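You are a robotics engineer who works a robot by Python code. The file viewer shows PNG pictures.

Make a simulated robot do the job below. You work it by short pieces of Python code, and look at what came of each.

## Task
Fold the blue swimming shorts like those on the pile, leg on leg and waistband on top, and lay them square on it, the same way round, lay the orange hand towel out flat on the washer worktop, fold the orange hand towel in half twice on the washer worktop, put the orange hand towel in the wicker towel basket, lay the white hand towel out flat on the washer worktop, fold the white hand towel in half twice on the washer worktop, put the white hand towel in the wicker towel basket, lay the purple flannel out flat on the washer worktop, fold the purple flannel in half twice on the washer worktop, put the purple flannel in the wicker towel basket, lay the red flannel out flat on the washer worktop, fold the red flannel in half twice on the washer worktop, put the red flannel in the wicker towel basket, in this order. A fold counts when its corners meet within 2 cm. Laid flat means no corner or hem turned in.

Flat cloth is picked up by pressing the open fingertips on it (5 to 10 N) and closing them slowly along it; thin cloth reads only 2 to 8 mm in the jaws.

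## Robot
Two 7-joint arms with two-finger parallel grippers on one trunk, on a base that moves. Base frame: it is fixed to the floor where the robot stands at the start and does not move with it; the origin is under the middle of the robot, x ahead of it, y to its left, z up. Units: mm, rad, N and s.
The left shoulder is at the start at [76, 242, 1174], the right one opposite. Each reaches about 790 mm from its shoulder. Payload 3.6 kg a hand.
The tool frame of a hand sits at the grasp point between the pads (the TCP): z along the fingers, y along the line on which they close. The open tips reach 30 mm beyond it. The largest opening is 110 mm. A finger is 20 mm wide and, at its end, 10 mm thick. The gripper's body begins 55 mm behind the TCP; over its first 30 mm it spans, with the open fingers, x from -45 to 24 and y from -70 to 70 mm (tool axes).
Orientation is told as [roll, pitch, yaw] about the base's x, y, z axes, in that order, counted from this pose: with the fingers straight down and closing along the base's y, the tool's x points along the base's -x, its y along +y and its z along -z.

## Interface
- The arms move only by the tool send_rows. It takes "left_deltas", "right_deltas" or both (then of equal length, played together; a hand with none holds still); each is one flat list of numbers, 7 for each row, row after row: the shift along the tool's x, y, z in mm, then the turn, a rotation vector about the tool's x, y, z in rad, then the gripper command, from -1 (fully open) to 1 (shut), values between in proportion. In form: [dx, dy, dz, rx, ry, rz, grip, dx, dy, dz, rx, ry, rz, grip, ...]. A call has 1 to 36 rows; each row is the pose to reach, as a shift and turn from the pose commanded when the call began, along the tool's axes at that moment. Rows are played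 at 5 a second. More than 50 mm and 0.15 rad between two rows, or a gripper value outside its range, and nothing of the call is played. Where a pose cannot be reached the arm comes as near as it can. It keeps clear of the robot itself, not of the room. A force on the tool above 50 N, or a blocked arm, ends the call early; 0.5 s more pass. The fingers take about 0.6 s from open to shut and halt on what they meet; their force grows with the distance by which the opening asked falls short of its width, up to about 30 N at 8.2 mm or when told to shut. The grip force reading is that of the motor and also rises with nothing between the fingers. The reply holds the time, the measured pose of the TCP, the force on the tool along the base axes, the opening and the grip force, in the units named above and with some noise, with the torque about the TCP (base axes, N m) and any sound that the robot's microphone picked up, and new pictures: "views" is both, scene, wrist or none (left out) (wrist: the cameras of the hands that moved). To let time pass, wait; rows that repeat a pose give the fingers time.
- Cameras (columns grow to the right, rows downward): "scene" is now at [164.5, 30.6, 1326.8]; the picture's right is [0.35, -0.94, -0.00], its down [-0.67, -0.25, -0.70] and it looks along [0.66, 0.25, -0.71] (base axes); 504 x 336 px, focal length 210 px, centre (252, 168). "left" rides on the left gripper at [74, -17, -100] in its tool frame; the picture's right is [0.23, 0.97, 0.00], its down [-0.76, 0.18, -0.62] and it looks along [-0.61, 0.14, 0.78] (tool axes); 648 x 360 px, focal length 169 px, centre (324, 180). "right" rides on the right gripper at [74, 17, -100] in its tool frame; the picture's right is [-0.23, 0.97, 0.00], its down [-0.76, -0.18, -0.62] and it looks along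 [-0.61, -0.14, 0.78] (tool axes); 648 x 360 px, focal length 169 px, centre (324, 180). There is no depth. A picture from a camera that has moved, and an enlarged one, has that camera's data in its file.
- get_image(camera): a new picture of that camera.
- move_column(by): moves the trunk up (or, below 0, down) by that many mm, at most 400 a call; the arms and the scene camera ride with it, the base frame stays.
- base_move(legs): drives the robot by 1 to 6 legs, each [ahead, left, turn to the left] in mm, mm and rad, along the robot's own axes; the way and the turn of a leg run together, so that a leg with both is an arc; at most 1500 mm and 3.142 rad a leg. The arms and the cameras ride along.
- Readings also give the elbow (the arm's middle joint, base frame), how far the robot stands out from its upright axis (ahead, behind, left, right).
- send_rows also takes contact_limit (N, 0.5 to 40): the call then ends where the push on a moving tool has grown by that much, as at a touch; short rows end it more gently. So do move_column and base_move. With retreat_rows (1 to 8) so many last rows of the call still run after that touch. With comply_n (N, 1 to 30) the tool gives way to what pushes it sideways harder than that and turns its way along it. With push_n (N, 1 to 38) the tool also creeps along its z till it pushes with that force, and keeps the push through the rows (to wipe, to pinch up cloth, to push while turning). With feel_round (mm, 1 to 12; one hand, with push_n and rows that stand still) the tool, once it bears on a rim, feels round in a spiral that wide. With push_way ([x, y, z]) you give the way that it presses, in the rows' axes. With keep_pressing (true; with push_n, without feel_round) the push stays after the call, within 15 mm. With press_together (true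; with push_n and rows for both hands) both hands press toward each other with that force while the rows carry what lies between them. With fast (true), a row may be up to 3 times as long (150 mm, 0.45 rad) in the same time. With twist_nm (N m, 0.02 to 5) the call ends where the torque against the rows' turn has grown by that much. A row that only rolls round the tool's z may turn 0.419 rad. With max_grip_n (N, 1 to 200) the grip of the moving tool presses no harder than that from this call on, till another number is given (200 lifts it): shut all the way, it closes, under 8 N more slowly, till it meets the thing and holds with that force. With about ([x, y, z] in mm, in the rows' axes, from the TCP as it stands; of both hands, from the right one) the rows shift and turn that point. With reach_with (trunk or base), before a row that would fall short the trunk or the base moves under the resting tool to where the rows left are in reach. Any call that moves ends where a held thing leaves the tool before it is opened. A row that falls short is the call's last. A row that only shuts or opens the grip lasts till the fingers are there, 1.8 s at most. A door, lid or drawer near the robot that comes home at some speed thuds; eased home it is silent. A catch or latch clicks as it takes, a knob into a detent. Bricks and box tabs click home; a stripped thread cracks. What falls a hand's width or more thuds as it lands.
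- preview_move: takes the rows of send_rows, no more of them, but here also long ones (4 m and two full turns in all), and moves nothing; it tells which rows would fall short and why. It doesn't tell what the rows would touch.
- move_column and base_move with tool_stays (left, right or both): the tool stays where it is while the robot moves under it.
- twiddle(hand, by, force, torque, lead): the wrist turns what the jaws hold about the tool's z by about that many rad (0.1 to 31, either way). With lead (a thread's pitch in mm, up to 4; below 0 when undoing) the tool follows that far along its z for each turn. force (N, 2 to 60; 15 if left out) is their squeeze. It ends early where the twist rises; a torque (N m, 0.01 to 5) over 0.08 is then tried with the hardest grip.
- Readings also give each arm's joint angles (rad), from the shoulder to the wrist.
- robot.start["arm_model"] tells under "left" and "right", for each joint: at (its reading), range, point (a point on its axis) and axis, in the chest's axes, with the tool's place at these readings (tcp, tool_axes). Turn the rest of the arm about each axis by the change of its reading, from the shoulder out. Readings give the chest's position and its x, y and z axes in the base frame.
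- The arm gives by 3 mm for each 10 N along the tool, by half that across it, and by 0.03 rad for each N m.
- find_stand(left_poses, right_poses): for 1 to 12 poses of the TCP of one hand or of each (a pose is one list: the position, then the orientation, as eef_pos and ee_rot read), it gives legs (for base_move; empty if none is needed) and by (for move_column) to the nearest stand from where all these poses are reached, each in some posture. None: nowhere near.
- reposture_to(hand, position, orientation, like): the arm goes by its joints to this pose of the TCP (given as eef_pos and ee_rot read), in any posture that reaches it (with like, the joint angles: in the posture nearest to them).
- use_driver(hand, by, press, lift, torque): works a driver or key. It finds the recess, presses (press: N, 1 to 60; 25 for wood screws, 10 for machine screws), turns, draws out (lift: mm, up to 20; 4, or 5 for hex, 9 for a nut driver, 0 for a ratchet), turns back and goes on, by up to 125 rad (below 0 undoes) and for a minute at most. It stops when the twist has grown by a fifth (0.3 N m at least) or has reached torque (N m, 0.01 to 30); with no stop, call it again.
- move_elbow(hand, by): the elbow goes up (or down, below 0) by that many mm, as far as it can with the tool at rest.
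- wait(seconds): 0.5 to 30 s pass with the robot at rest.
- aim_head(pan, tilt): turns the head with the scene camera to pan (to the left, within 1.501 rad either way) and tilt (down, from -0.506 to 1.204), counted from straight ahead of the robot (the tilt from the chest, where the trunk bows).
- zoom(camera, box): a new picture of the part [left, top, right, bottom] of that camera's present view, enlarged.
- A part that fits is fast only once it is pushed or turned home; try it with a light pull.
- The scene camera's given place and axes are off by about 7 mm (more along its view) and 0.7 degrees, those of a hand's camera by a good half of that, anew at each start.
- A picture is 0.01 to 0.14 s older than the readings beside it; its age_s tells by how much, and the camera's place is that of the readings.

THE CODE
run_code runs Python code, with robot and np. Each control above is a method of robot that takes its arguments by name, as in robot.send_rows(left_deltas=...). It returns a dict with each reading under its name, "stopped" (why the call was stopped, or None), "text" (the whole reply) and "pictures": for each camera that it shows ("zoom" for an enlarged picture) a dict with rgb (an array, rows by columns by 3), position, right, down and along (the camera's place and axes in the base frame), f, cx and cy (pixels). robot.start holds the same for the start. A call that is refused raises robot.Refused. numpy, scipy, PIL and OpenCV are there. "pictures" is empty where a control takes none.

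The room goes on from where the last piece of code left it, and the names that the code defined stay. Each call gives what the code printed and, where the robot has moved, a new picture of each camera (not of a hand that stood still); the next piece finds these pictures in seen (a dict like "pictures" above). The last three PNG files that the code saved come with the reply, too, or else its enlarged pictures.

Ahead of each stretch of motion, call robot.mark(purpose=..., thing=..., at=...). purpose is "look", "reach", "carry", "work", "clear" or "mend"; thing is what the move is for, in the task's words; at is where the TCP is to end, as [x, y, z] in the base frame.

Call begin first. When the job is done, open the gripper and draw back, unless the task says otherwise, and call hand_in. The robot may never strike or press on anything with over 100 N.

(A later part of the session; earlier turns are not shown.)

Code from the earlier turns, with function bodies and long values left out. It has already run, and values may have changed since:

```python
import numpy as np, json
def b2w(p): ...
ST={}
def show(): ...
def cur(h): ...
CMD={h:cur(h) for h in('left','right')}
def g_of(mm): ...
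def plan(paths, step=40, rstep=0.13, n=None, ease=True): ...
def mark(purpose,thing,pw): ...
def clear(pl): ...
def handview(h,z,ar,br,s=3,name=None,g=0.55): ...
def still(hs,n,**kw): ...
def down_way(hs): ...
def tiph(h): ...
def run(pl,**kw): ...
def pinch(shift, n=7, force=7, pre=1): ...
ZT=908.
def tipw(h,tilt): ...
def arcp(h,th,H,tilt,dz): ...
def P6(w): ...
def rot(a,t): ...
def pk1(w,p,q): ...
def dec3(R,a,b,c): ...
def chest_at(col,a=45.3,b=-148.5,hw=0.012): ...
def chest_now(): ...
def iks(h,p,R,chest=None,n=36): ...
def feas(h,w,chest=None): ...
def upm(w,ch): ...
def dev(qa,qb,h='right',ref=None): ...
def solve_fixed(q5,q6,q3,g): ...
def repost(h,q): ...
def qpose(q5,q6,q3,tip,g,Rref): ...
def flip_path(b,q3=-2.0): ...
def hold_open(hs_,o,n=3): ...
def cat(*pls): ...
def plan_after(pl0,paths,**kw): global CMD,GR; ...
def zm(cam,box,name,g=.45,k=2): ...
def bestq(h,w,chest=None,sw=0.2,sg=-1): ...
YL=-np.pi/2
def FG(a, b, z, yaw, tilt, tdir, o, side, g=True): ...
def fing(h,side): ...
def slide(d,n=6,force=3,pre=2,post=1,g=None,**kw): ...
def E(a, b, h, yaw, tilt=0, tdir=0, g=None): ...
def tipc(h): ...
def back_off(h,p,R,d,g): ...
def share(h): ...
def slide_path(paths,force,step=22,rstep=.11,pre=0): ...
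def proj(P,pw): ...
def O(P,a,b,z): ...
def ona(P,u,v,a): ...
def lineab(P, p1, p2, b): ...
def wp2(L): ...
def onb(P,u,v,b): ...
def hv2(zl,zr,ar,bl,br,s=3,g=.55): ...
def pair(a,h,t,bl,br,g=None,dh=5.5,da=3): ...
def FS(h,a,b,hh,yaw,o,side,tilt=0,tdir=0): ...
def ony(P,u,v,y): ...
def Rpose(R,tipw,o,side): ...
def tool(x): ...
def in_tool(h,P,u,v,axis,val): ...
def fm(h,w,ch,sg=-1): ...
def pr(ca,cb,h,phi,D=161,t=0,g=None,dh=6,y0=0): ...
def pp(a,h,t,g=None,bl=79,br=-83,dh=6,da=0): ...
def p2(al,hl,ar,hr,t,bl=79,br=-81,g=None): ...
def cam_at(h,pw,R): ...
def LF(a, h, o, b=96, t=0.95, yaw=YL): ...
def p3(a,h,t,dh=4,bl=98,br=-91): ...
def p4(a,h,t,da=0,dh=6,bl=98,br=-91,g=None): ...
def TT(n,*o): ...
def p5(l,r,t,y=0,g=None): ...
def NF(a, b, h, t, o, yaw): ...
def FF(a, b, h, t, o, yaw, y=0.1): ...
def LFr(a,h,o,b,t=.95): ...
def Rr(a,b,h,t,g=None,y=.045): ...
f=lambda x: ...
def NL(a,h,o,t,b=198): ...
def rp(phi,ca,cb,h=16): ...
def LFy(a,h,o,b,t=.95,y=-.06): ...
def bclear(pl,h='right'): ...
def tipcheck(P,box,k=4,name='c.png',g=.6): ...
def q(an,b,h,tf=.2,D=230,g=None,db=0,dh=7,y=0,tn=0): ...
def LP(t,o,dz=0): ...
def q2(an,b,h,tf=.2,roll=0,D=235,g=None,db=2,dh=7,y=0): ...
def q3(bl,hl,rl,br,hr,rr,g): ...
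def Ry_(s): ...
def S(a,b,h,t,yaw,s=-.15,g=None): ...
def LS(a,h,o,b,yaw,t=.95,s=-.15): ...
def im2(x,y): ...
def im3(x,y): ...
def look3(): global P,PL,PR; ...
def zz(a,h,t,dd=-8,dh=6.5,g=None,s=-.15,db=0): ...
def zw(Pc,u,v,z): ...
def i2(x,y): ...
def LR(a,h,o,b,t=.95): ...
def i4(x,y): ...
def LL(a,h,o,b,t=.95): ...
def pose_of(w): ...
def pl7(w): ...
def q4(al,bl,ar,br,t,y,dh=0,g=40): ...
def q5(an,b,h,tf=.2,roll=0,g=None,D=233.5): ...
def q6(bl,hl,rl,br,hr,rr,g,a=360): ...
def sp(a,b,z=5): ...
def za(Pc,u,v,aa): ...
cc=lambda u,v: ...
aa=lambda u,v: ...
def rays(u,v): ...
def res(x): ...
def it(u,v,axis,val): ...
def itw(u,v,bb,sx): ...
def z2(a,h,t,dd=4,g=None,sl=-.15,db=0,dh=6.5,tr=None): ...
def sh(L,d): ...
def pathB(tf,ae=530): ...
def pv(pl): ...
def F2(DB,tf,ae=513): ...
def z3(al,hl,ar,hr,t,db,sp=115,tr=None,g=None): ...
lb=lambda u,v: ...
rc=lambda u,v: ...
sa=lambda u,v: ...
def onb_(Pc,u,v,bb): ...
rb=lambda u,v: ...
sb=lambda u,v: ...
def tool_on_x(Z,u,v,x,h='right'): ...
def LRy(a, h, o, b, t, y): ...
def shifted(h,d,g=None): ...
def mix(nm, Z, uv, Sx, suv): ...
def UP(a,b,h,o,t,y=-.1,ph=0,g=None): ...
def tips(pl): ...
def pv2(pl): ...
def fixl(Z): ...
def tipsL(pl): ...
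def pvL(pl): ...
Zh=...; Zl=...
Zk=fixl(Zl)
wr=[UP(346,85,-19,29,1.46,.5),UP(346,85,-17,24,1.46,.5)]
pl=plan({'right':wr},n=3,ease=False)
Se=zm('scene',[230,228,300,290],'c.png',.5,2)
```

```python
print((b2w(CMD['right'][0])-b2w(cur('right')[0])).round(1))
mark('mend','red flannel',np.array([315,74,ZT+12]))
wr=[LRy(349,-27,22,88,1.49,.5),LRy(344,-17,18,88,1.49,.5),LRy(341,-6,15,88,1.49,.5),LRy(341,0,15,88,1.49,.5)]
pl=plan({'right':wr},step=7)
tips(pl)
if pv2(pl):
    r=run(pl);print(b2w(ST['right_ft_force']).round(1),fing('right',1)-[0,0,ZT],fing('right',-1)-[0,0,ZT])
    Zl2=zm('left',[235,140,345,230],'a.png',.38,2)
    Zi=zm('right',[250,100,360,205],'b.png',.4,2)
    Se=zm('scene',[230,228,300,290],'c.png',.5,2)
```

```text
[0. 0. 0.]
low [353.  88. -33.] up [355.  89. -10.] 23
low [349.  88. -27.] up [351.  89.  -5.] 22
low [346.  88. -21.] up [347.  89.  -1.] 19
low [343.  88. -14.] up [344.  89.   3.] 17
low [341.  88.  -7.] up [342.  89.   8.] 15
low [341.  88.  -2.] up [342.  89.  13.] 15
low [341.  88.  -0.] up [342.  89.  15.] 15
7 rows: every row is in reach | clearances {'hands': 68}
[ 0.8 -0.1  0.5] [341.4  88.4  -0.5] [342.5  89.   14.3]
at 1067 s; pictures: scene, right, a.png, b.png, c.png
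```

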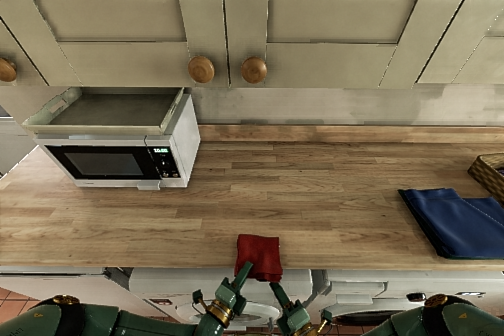

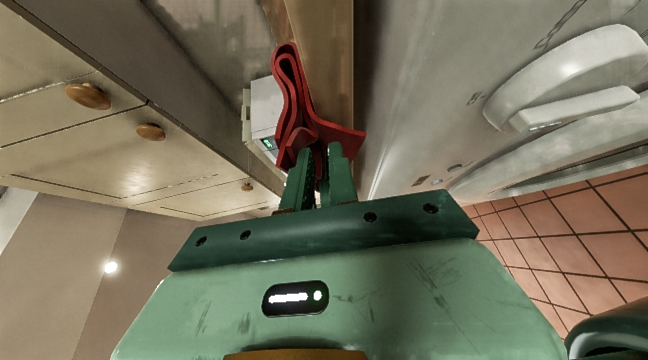

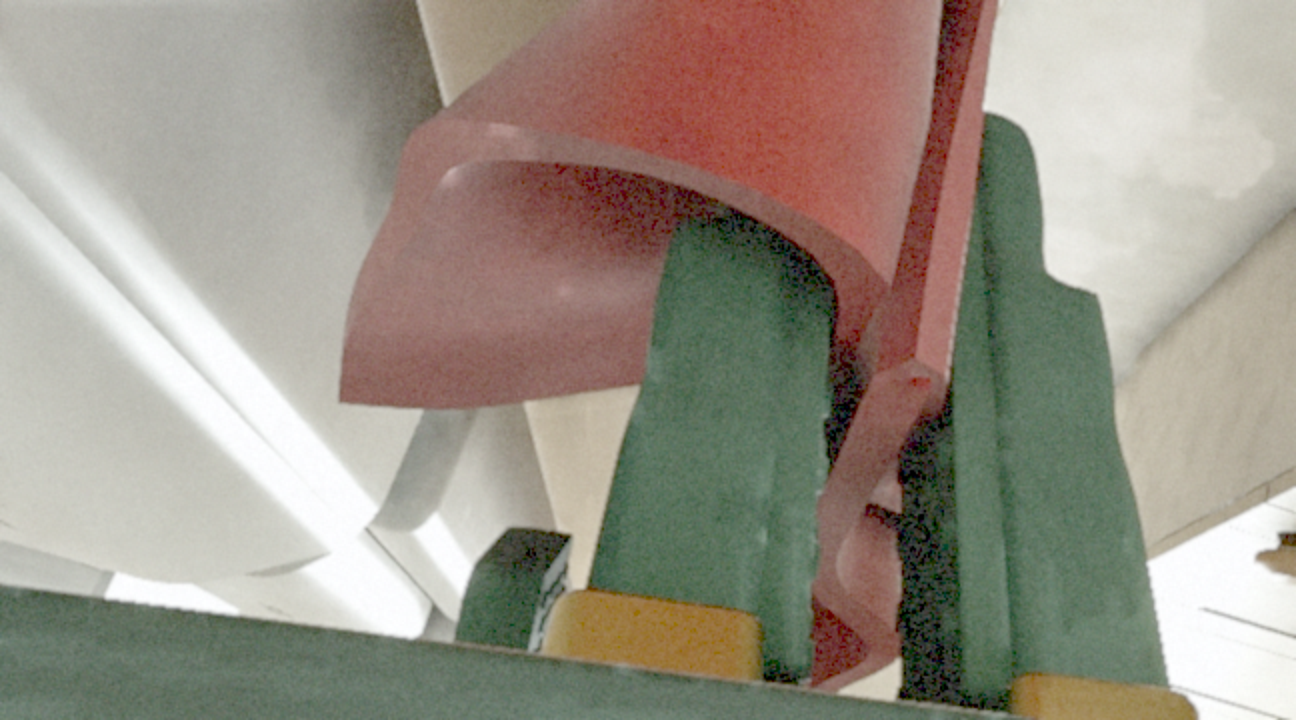

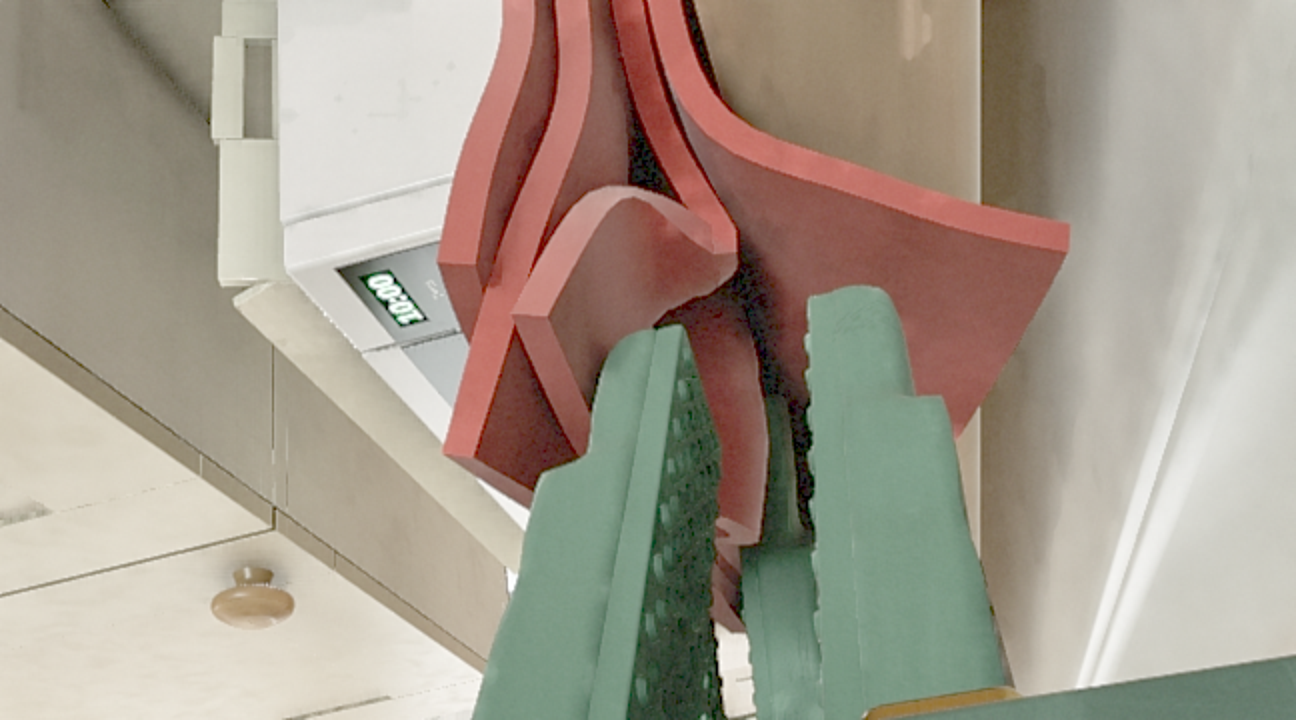

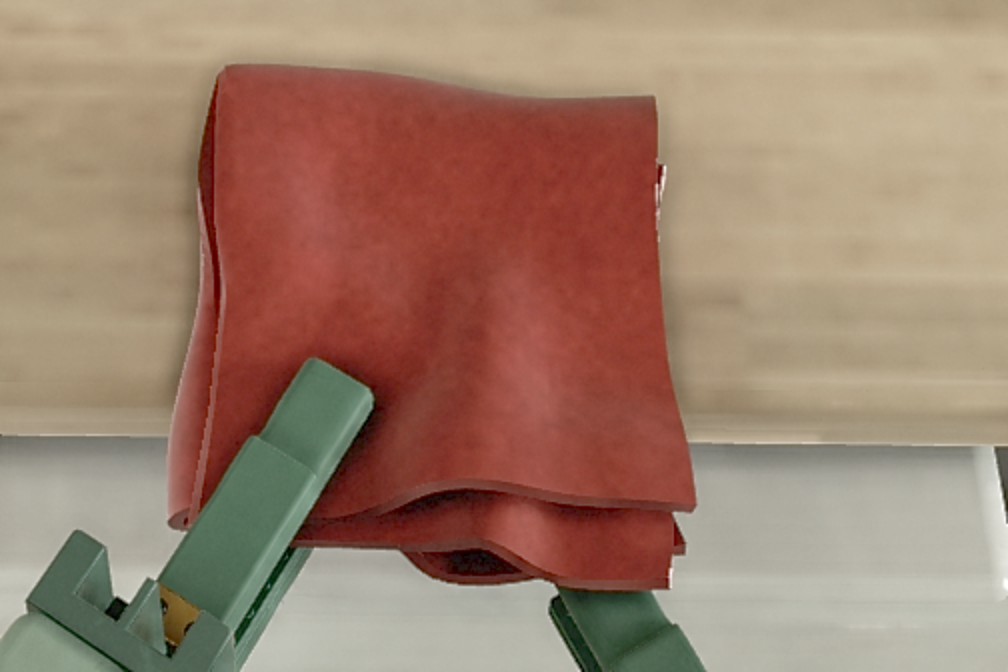

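```python
mark('mend','red flannel',np.array([374,173,ZT+25]))
wl=[S(380,157,22.5,1.40,YL,-.55),S(391,157,22,1.38,YL,-.53),S(400,157,21,1.38,YL,-.5)]
wr=[Rr(340,89,-4,1.47,10,.46),Rr(338,92,-14,1.44,3,.4),Rr(338,96,-19,1.42,0,.34)]
pl=plan({'left':wl,'right':wr},step=5,rstep=.05)
if pv(pl):
    r=run(pl);show();print(tipc('left'),tipc('right'))
    Zl2=zm('left',[235,110,365,230],'a.png',.38,2)
    Zi=zm('right',[235,70,375,205],'b.png',.4,2)
    Se=zm('scene',[228,220,304,290],'c.png',.5,2)
```

```text
8 rows: every row is in reach | clearances {'hands': 68}
t 1069.4 stopped None base [4.69850e+01 1.49909e+02 1.00000e-03] chest [  55.  150. 1425.] pitch 0.017 travel [-539.0, 224.0]
left [373.3 171.5 934. ] z [ 0.86 -0.48 -0.16] y [ 0.19 -0.    0.98] F [-0.   0.6  0.2] open 8.5 gf 20.8 elb [ 204.  481. 1154.] q [0.49, 0.379, -1.866, 1.401, -0.927, -1.283, 1.059]
right [309.9  86.6 892.9] z [ 0.93  0.33 -0.15] y [-0.14 -0.05 -0.99] F [ 0.6 -0.1  0.6] open 0.0 gf 23.6 elb [ 181. -163. 1138.] q [0.41, 0.311, -2.066, 1.26, -0.684, -1.719, 1.26]
[399.2 157.2  21.1] [337.9  96.5 -19.7]
at 1069 s; pictures: scene, right, left, a.png, b.png, c.png
```

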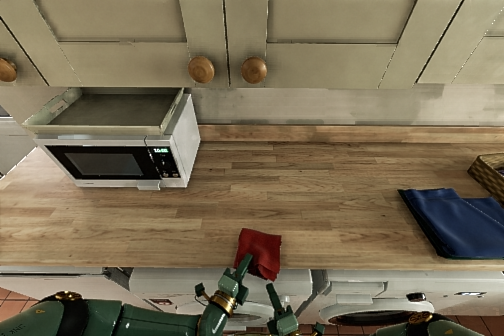

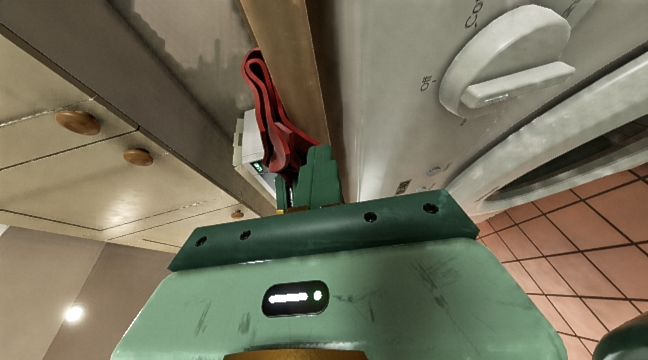

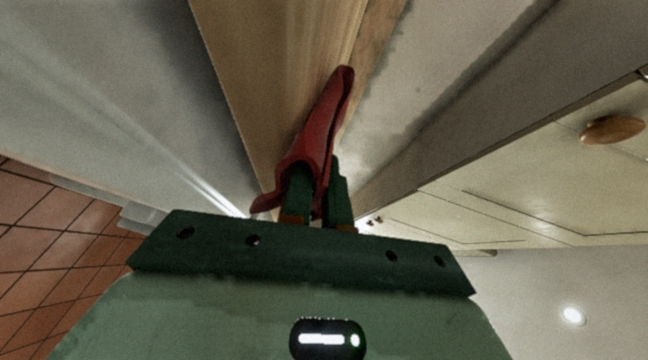

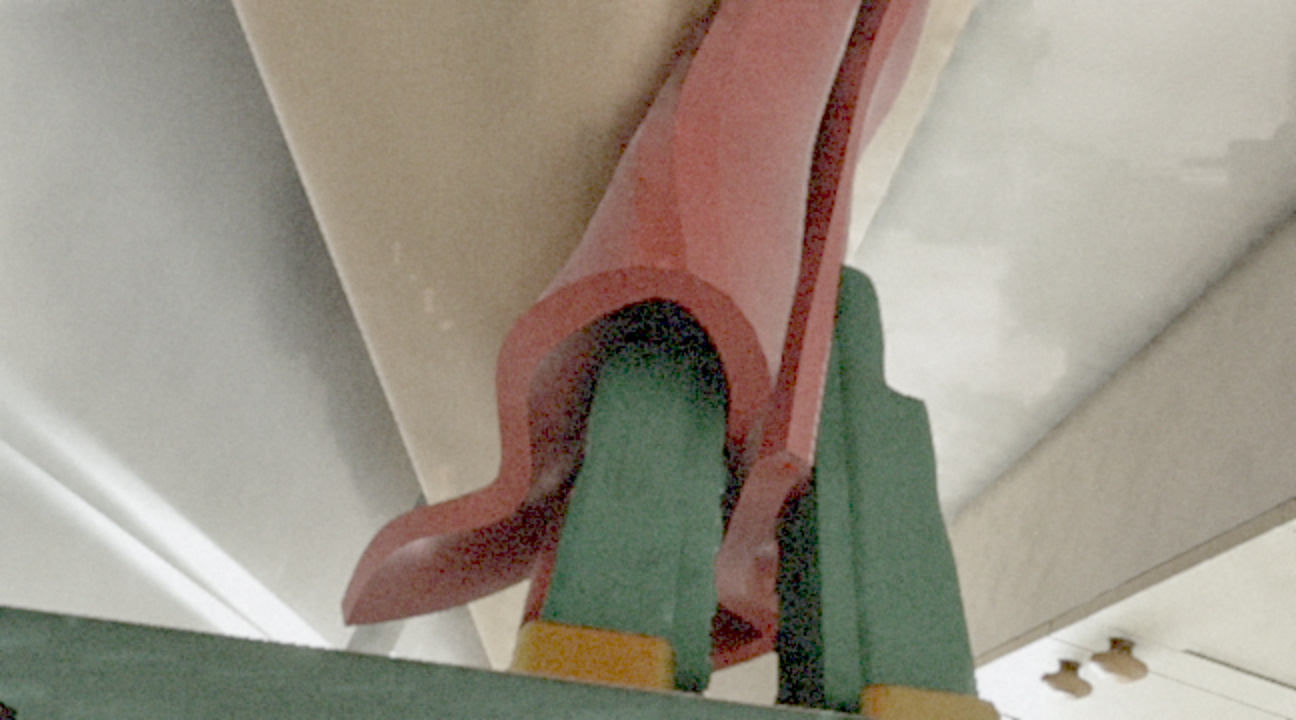

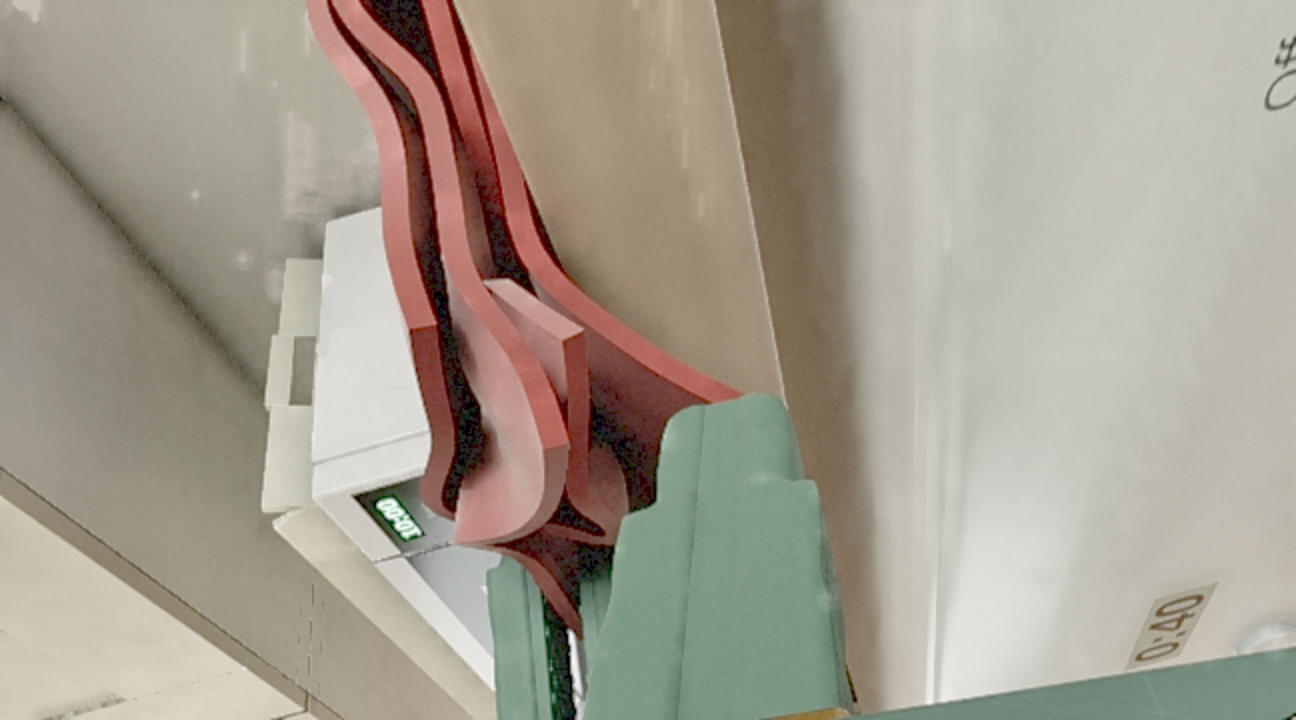

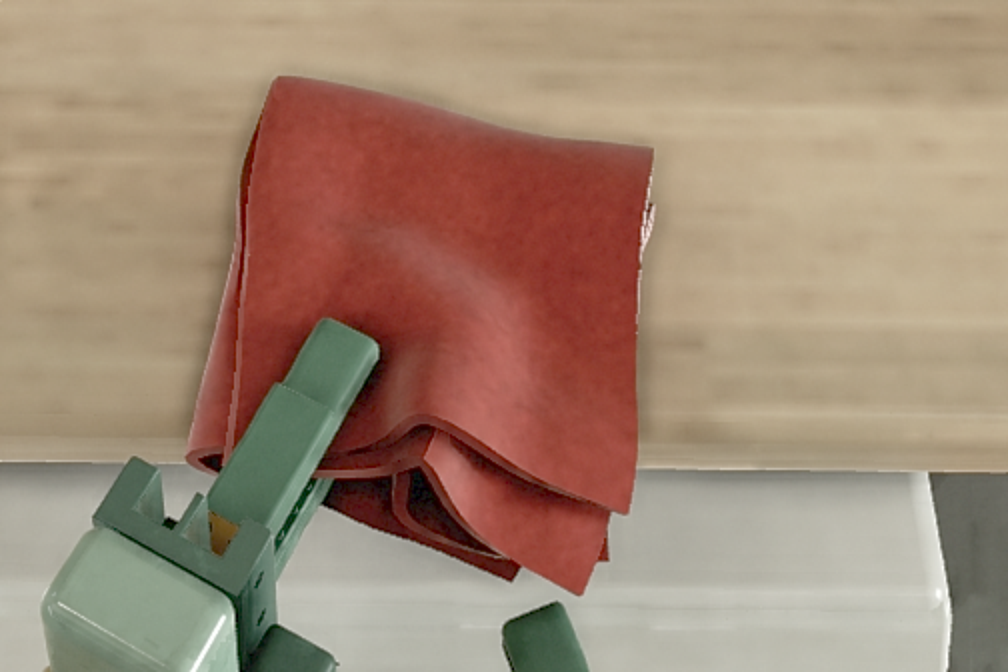

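```python
mix('OU',Zi,(424,327),Se,(627,513));mix('T',Zi,(573,336),Se,(607,560));mix('IU',Zi,(556,447),Se,(581,594))
Zk=fixl(Zl2);TT('B',(Zk,346,622),(Se,514,580))
print('B edge',zw(Se,330,505,-5),zw(Se,430,545,-15),'loop',zw(Se,188,460,10),'V',zw(Se,278,77,22),'farR',zw(Se,653,149,24))
print([onb_(Zi,742,397,bb) for bb in(90,96,102)],[onb_(Zi,545,270,bb) for bb in(78,84,90)])
```

```text
OU hand cam [358.7  70.   23.1] scene [358.6  73.   19.1]
T hand cam [351.8  73.8   1.3] scene [351.8  77.8  -2.7]
IU hand cam [340.2  83.8   8.7] scene [340.1  87.1   4.7]
B [348.9 105.2 -25.2] [3.5 3.5]
B edge [368.2 163.5  -5. ] [359.6 131.9 -15. ] loop [376.4 207.8  10. ] V [500.6 183.7  22. ] farR [473.2  54.8  24. ]
[array([345.8,  90. , -21.4]), array([351.7,  96. , -21.7]), array([357.7, 102. , -21.9])] [array([375.5,  78. ,   5. ]), array([384. ,  84. ,   6.3]), array([392.6,  90. ,   7.7])]
at 1069 s; pictures: none, as the robot has not moved
```

```python
mark('mend','red flannel',np.array([332,102,ZT+6]))
wr=[LRy(339,-33,28,100,1.42,.3),LRy(354,-34,33,106,1.44,.28),LRy(370,-32,35,111,1.44,.26)]
pl=plan({'right':wr},step=8,rstep=.05)
tips(pl)
if pv2(pl):
    r=run(pl);print(b2w(ST['right_ft_force']).round(1),fing('right',1)-[0,0,ZT],fing('right',-1)-[0,0,ZT])
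    Zl2=zm('left',[235,120,365,240],'a.png',.38,2)
    Zi=zm('right',[245,85,375,205],'b.png',.4,2)
    Se=zm('scene',[228,220,304,290],'c.png',.5,2)
```

```text
low [339.  99. -28.] up [341. 100. -10.] 18
low [342. 103. -33.] up [346. 104.  -4.] 30
low [350. 105. -34.] up [354. 106.  -2.] 32
low [357. 107. -34.] up [361. 108.  -1.] 33
low [363. 109. -33.] up [367. 110.   1.] 34
low [368. 110. -32.] up [372. 112.   2.] 35
low [370. 111. -32.] up [374. 112.   3.] 35
7 rows: every row is in reach | clearances {'hands': 34}
[0.5 0.  0.6] [370.5 111.4 -32.4] [374.8 112.6   2.3]
at 1071 s; pictures: scene, right, a.png, b.png, c.png
```

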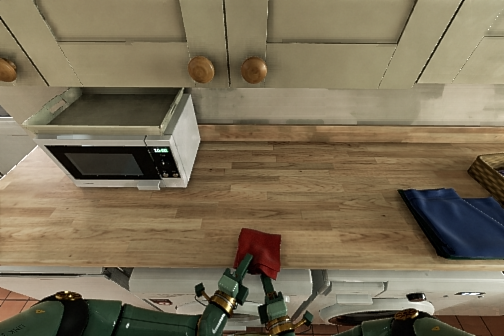

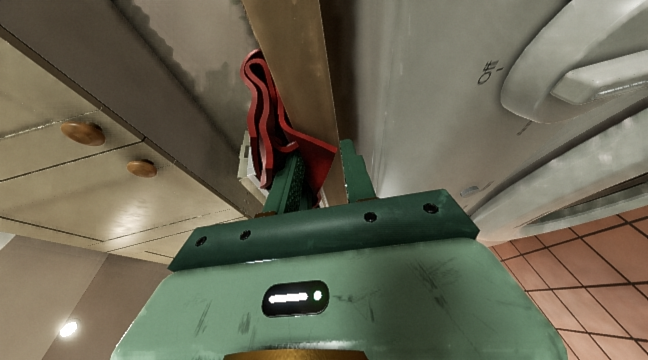

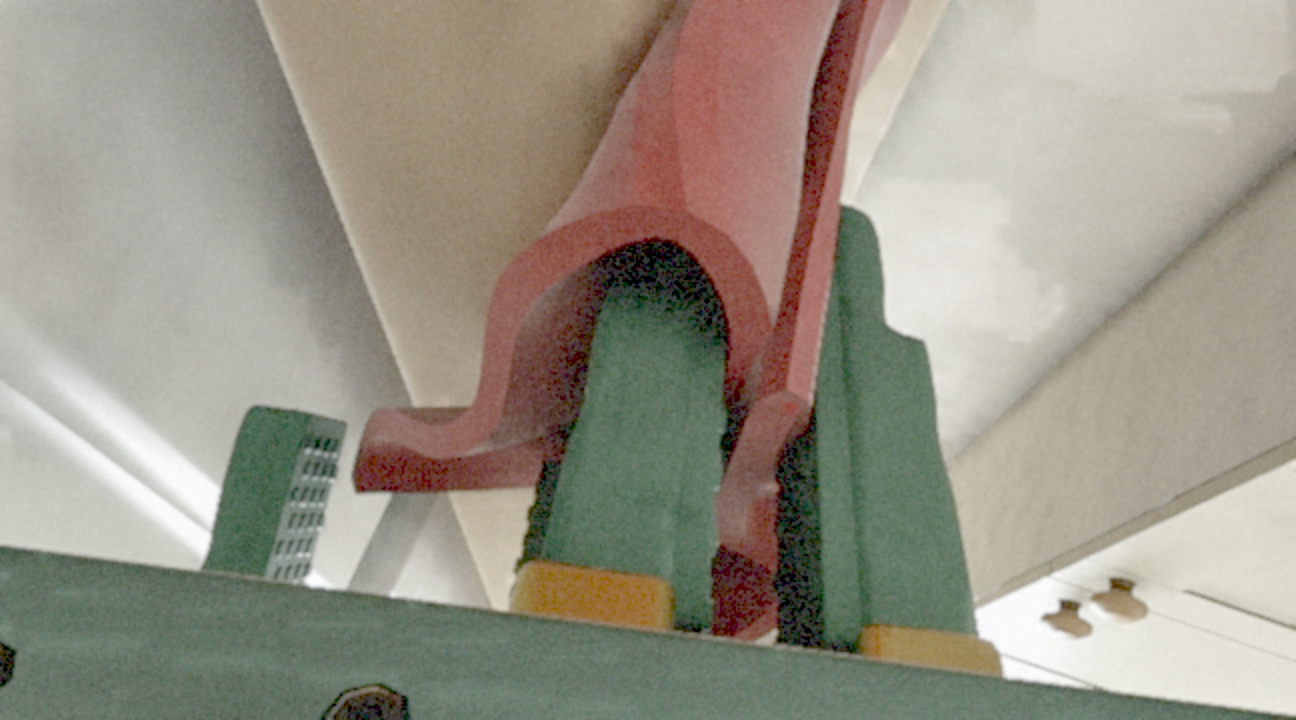

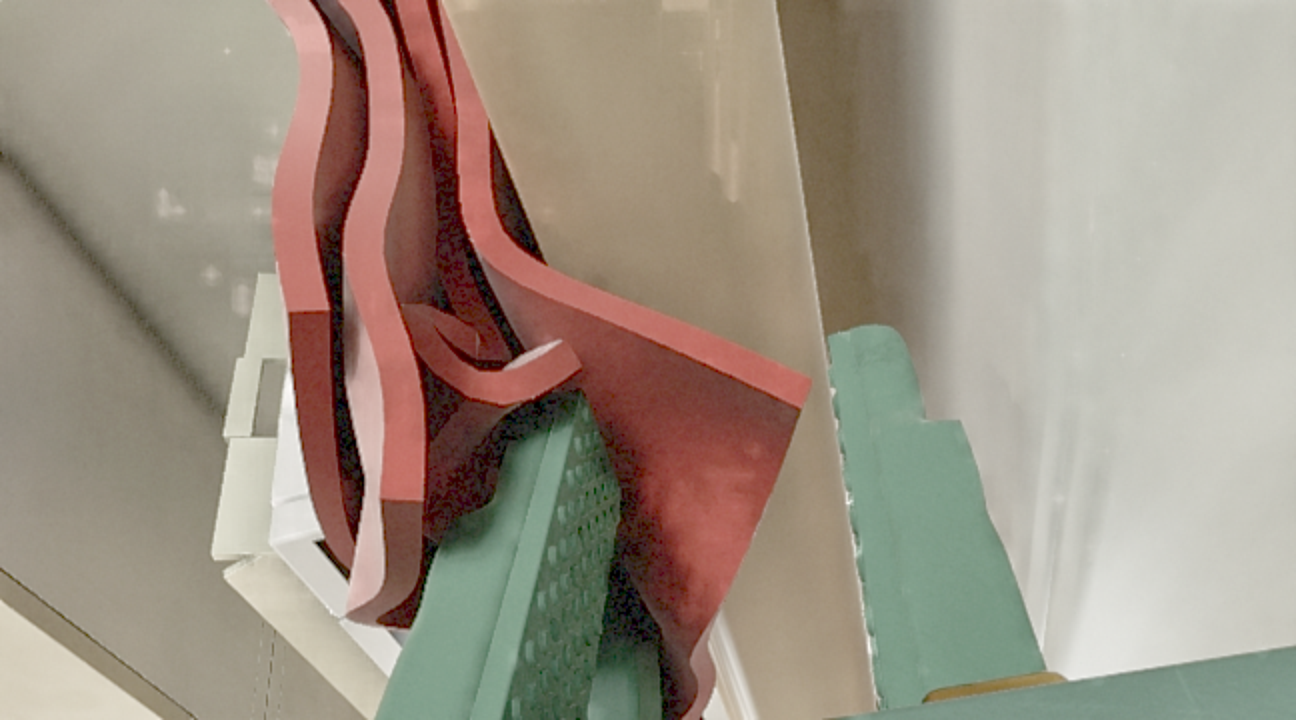

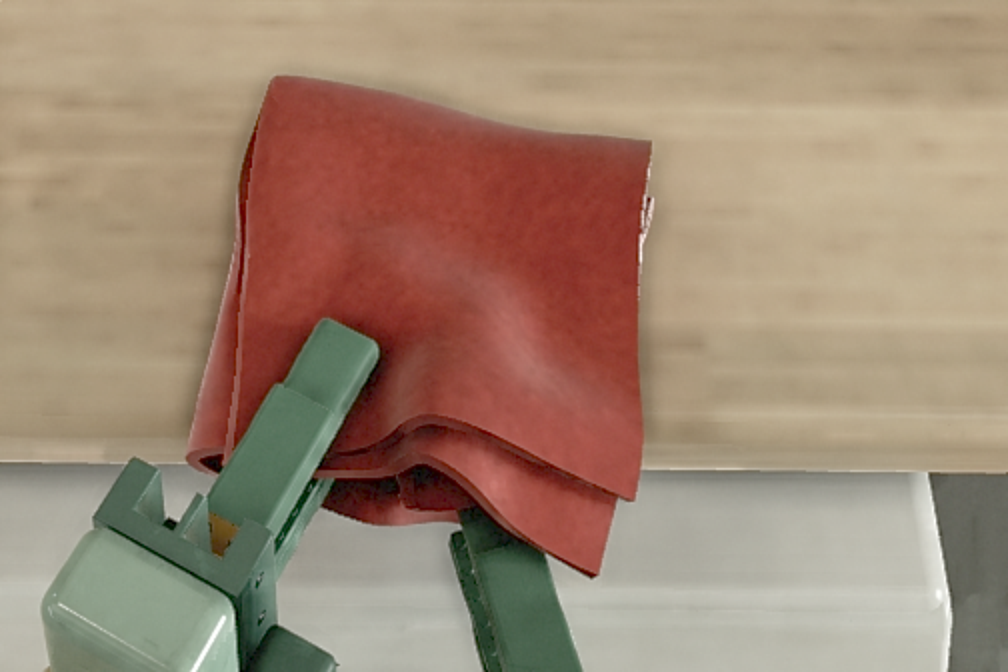

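```python
print([onb_(Zi,805,392,bb) for bb in(98,102,106,110)]);print([tool_on_x(Zi,805,392,x) for x in(0,4,8,12)],tool_on_x(Zi,829,335,10))
TT('B',(fixl(Zl2),356,490),(Zi,805,392))
```

```text
[array([361.6,  98. , -25.4]), array([365.7, 102. , -25.8]), array([369.9, 106. , -26.3]), array([374.1, 110. , -26.7])]
[array([ 0. , 11.3, 36.5]), array([ 4. , 11.6, 29.2]), array([ 8. , 11.9, 21.9]), array([12. , 12.2, 14.6])] [10.  16.4 32.9]
B [359.5  97.9 -28.7] [3.7 3.7]
at 1071 s; pictures: none, as the robot has not moved
```

```python
wr=[LRy(369,105,0,0,0,0) ] if False else [LRy(369.5,-30,33,105,1.44,.26),LRy(367,-25,28,104,1.44,.26),LRy(361,-16,22,103,1.44,.26),LRy(357,-6,16,103,1.44,.26)]
pl=plan({'right':wr},step=5,rstep=.05)
if pv2(pl):
    r=run(pl);print(b2w(ST['right_ft_force']).round(1),fing('right',1)-[0,0,ZT],fing('right',-1)-[0,0,ZT])
    Zl2=zm('left',[235,120,365,240],'a.png',.38,2)
    Zi=zm('right',[245,85,375,205],'b.png',.4,2)
    Se=zm('scene',[228,220,304,290],'c.png',.5,2)
```

```text
7 rows: every row is in reach | clearances {'hands': 37}
[0.8 0.1 0.4] [357.1 103.4  -6.4] [359.2 104.    9.3]
at 1073 s; pictures: scene, right, a.png, b.png, c.png
```

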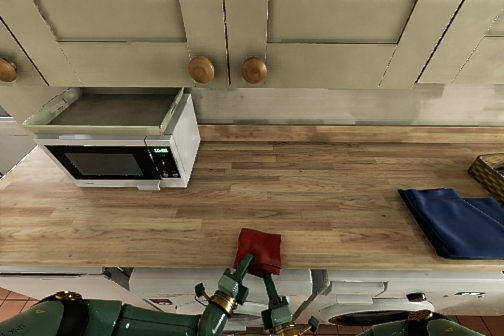

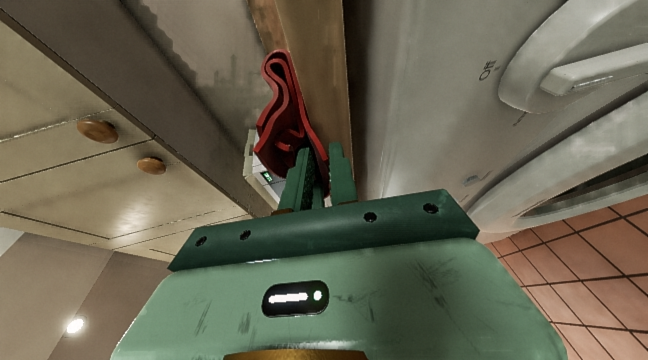

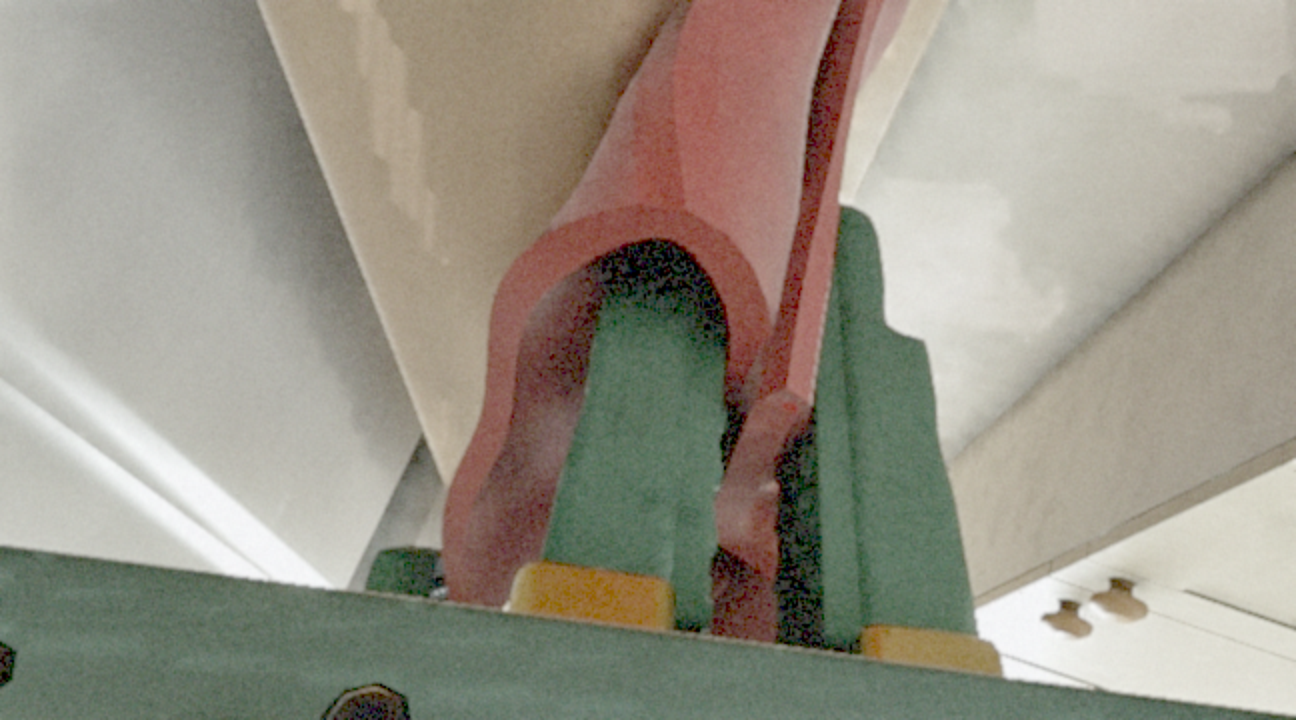

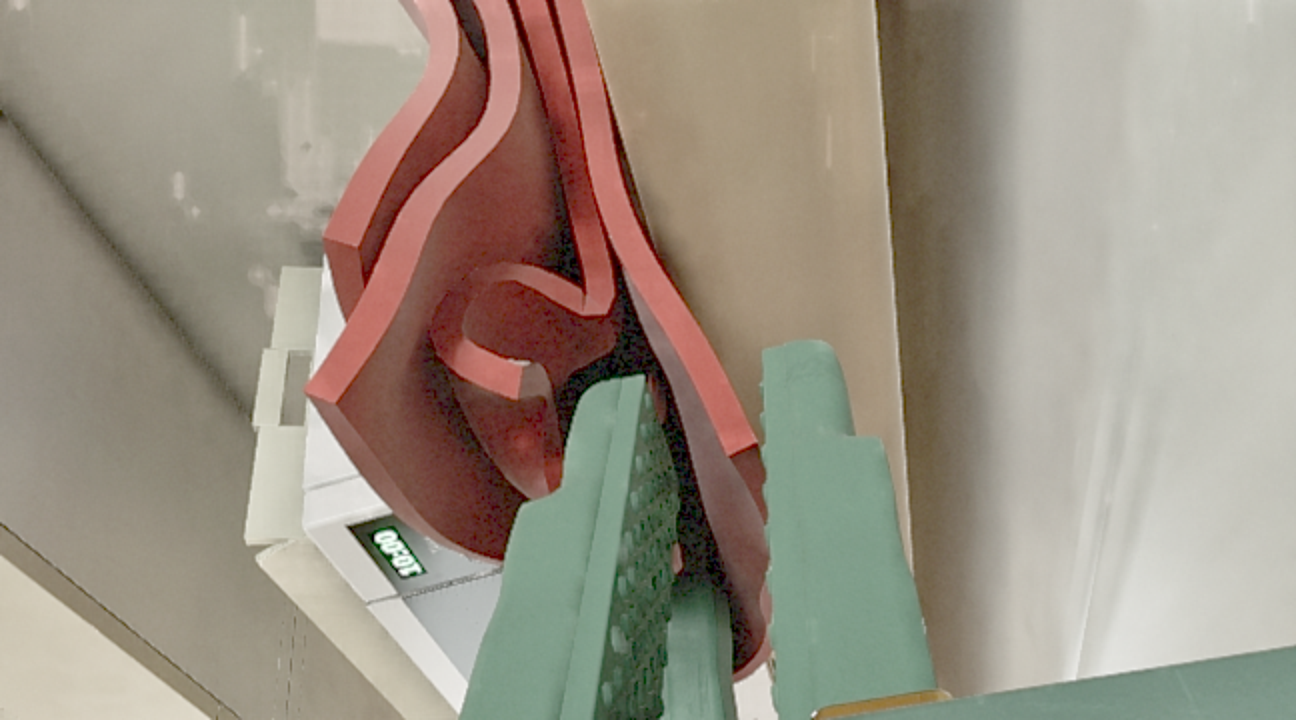

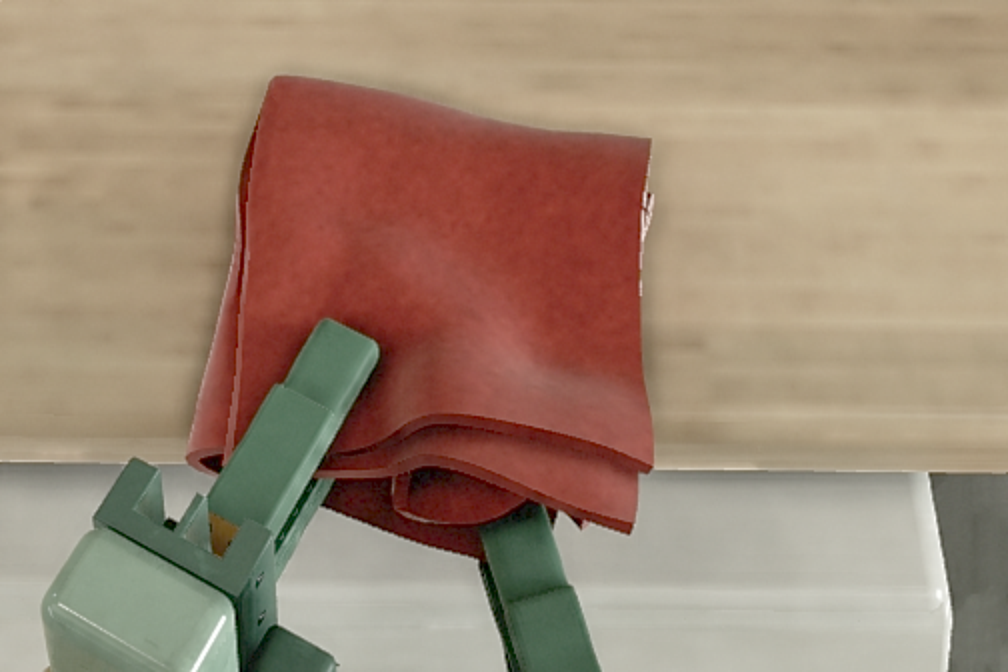

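```python
print([tool_on_x(Zi,742,449,x) for x in(0,4,8,12)])
w=LRy(358.5,-3,2,103,1.44,.26);w['g']=g_of(0)
pl=plan({'right':[w]},n=3,ease=False);pl['right']+=[pl['right'][-1]]*2
r=run(pl);print(ST['right_opening'],ST['right_finger_force'],b2w(ST['right_ft_force']).round(1),tipc('right'))
Zi=zm('right',[245,85,375,205],'b.png',.4,2)
Se=zm('scene',[228,220,304,290],'c.png',.5,2)
```

```text
[array([ 0. ,  1.3, 23.8]), array([ 4. ,  2.2, 17.1]), array([ 8. ,  3. , 10.5]), array([12. ,  3.9,  3.9])]
2.8 30.6 [0.9 0.1 0.4] [358.7 103.6  -2.7]
at 1074 s; pictures: scene, right, b.png, c.png
```

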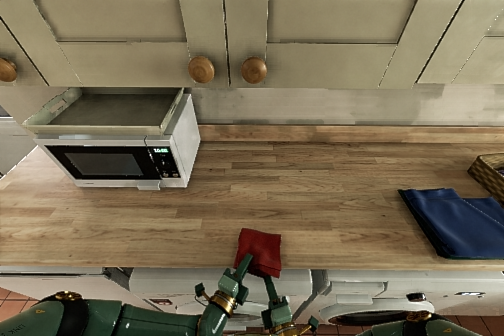

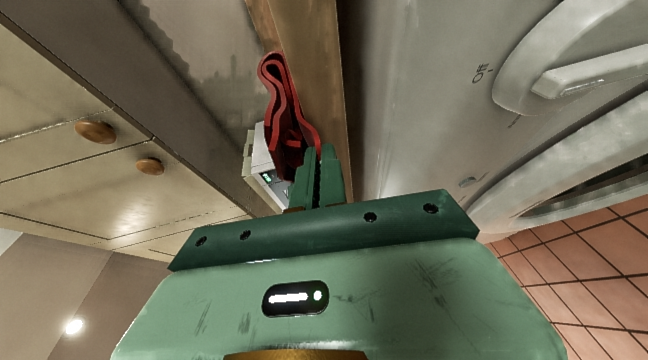

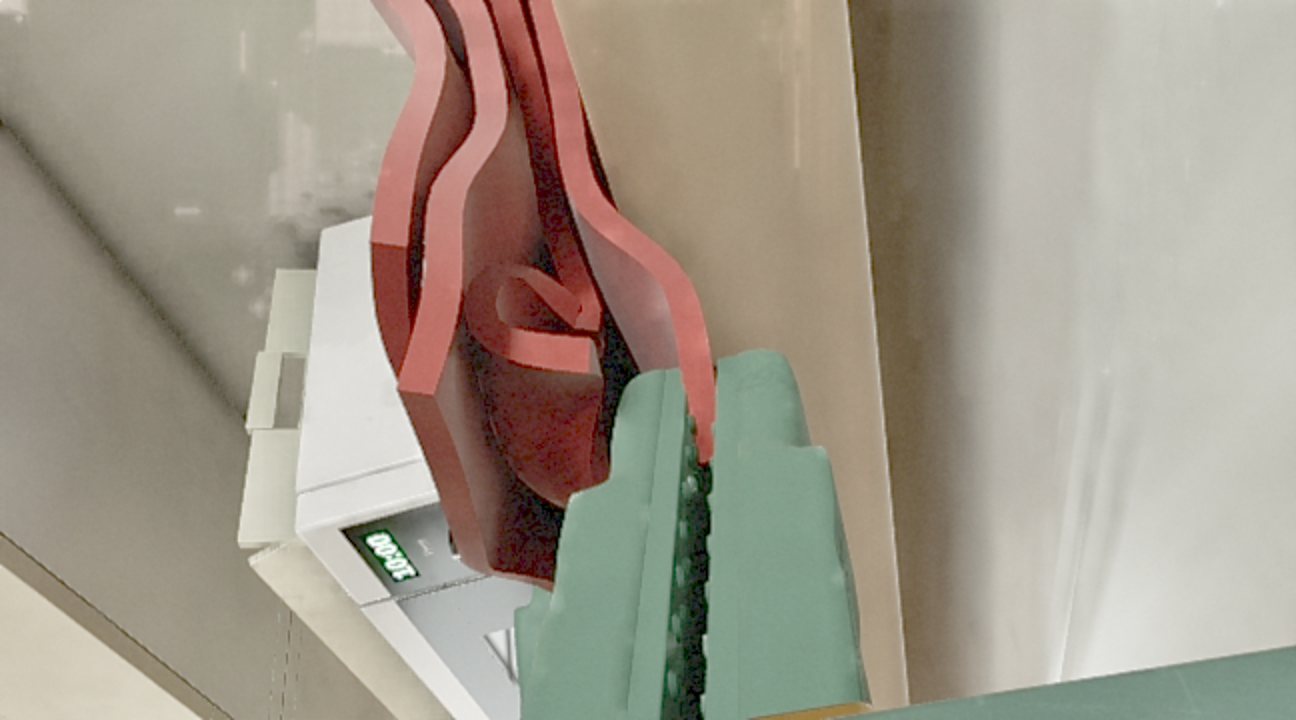

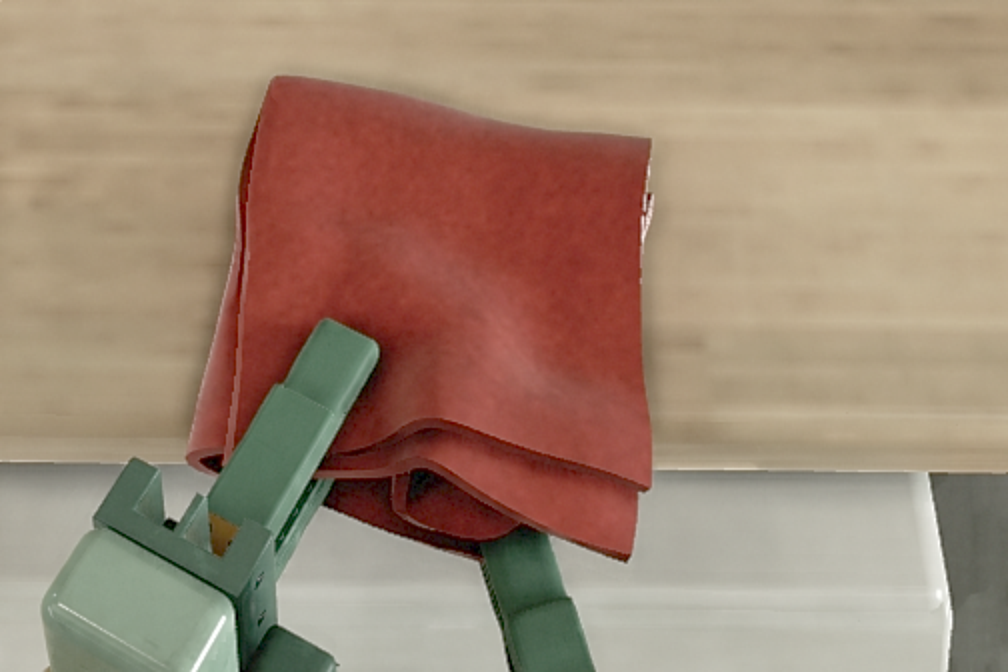

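```python
mark('mend','red flannel',np.array([345,72,ZT+4]))
wl=[S(401,159,38,1.36,YL,-.5),S(398,168,54,1.32,YL,-.5),S(392,173,54,1.32,YL,-.5)]
wr=[Rr(359,98,-9,1.44,y=.3),Rr(364,91,-7,1.44,y=.4),Rr(372,85,-1,1.44,y=.52)]
pl=plan({'left':wl,'right':wr},step=7,rstep=.05)
if pv(pl):
    r=run(pl);show();print(tipc('left'),tipc('right'))
    Zl2=zm('left',[235,100,365,230],'a.png',.38,2)
    Zi=zm('right',[225,65,375,205],'b.png',.4,2)
    Se=zm('scene',[226,220,302,290],'c.png',.5,2)
```

```text
10 rows: every row is in reach | clearances {'hands': 45}
t 1076.6 stopped None base [4.69850e+01 1.49909e+02 1.00000e-03] chest [  55.  150. 1425.] pitch 0.017 travel [-539.0, 224.0]
left [365.9 185.1 967.1] z [ 0.85 -0.48 -0.21] y [0.24 0.01 0.97] F [ 0.4 -5.6 -3. ] open 8.8 gf 21.7 elb [ 209.  516. 1170.] q [0.534, 0.496, -1.871, 1.642, -0.826, -1.274, 0.941]
right [345.5  73.4 911.8] z [ 0.86  0.5  -0.13] y [-0.11 -0.06 -0.99] F [0.  5.8 3.2] open 2.8 gf 30.2 elb [ 223. -191. 1167.] q [0.592, 0.4, -2.19, 1.347, -0.799, -1.583, 1.295]
[391.4 170.6  52.8] [371.3  88.3   0. ]
at 1077 s; pictures: scene, right, left, a.png, b.png, c.png
```

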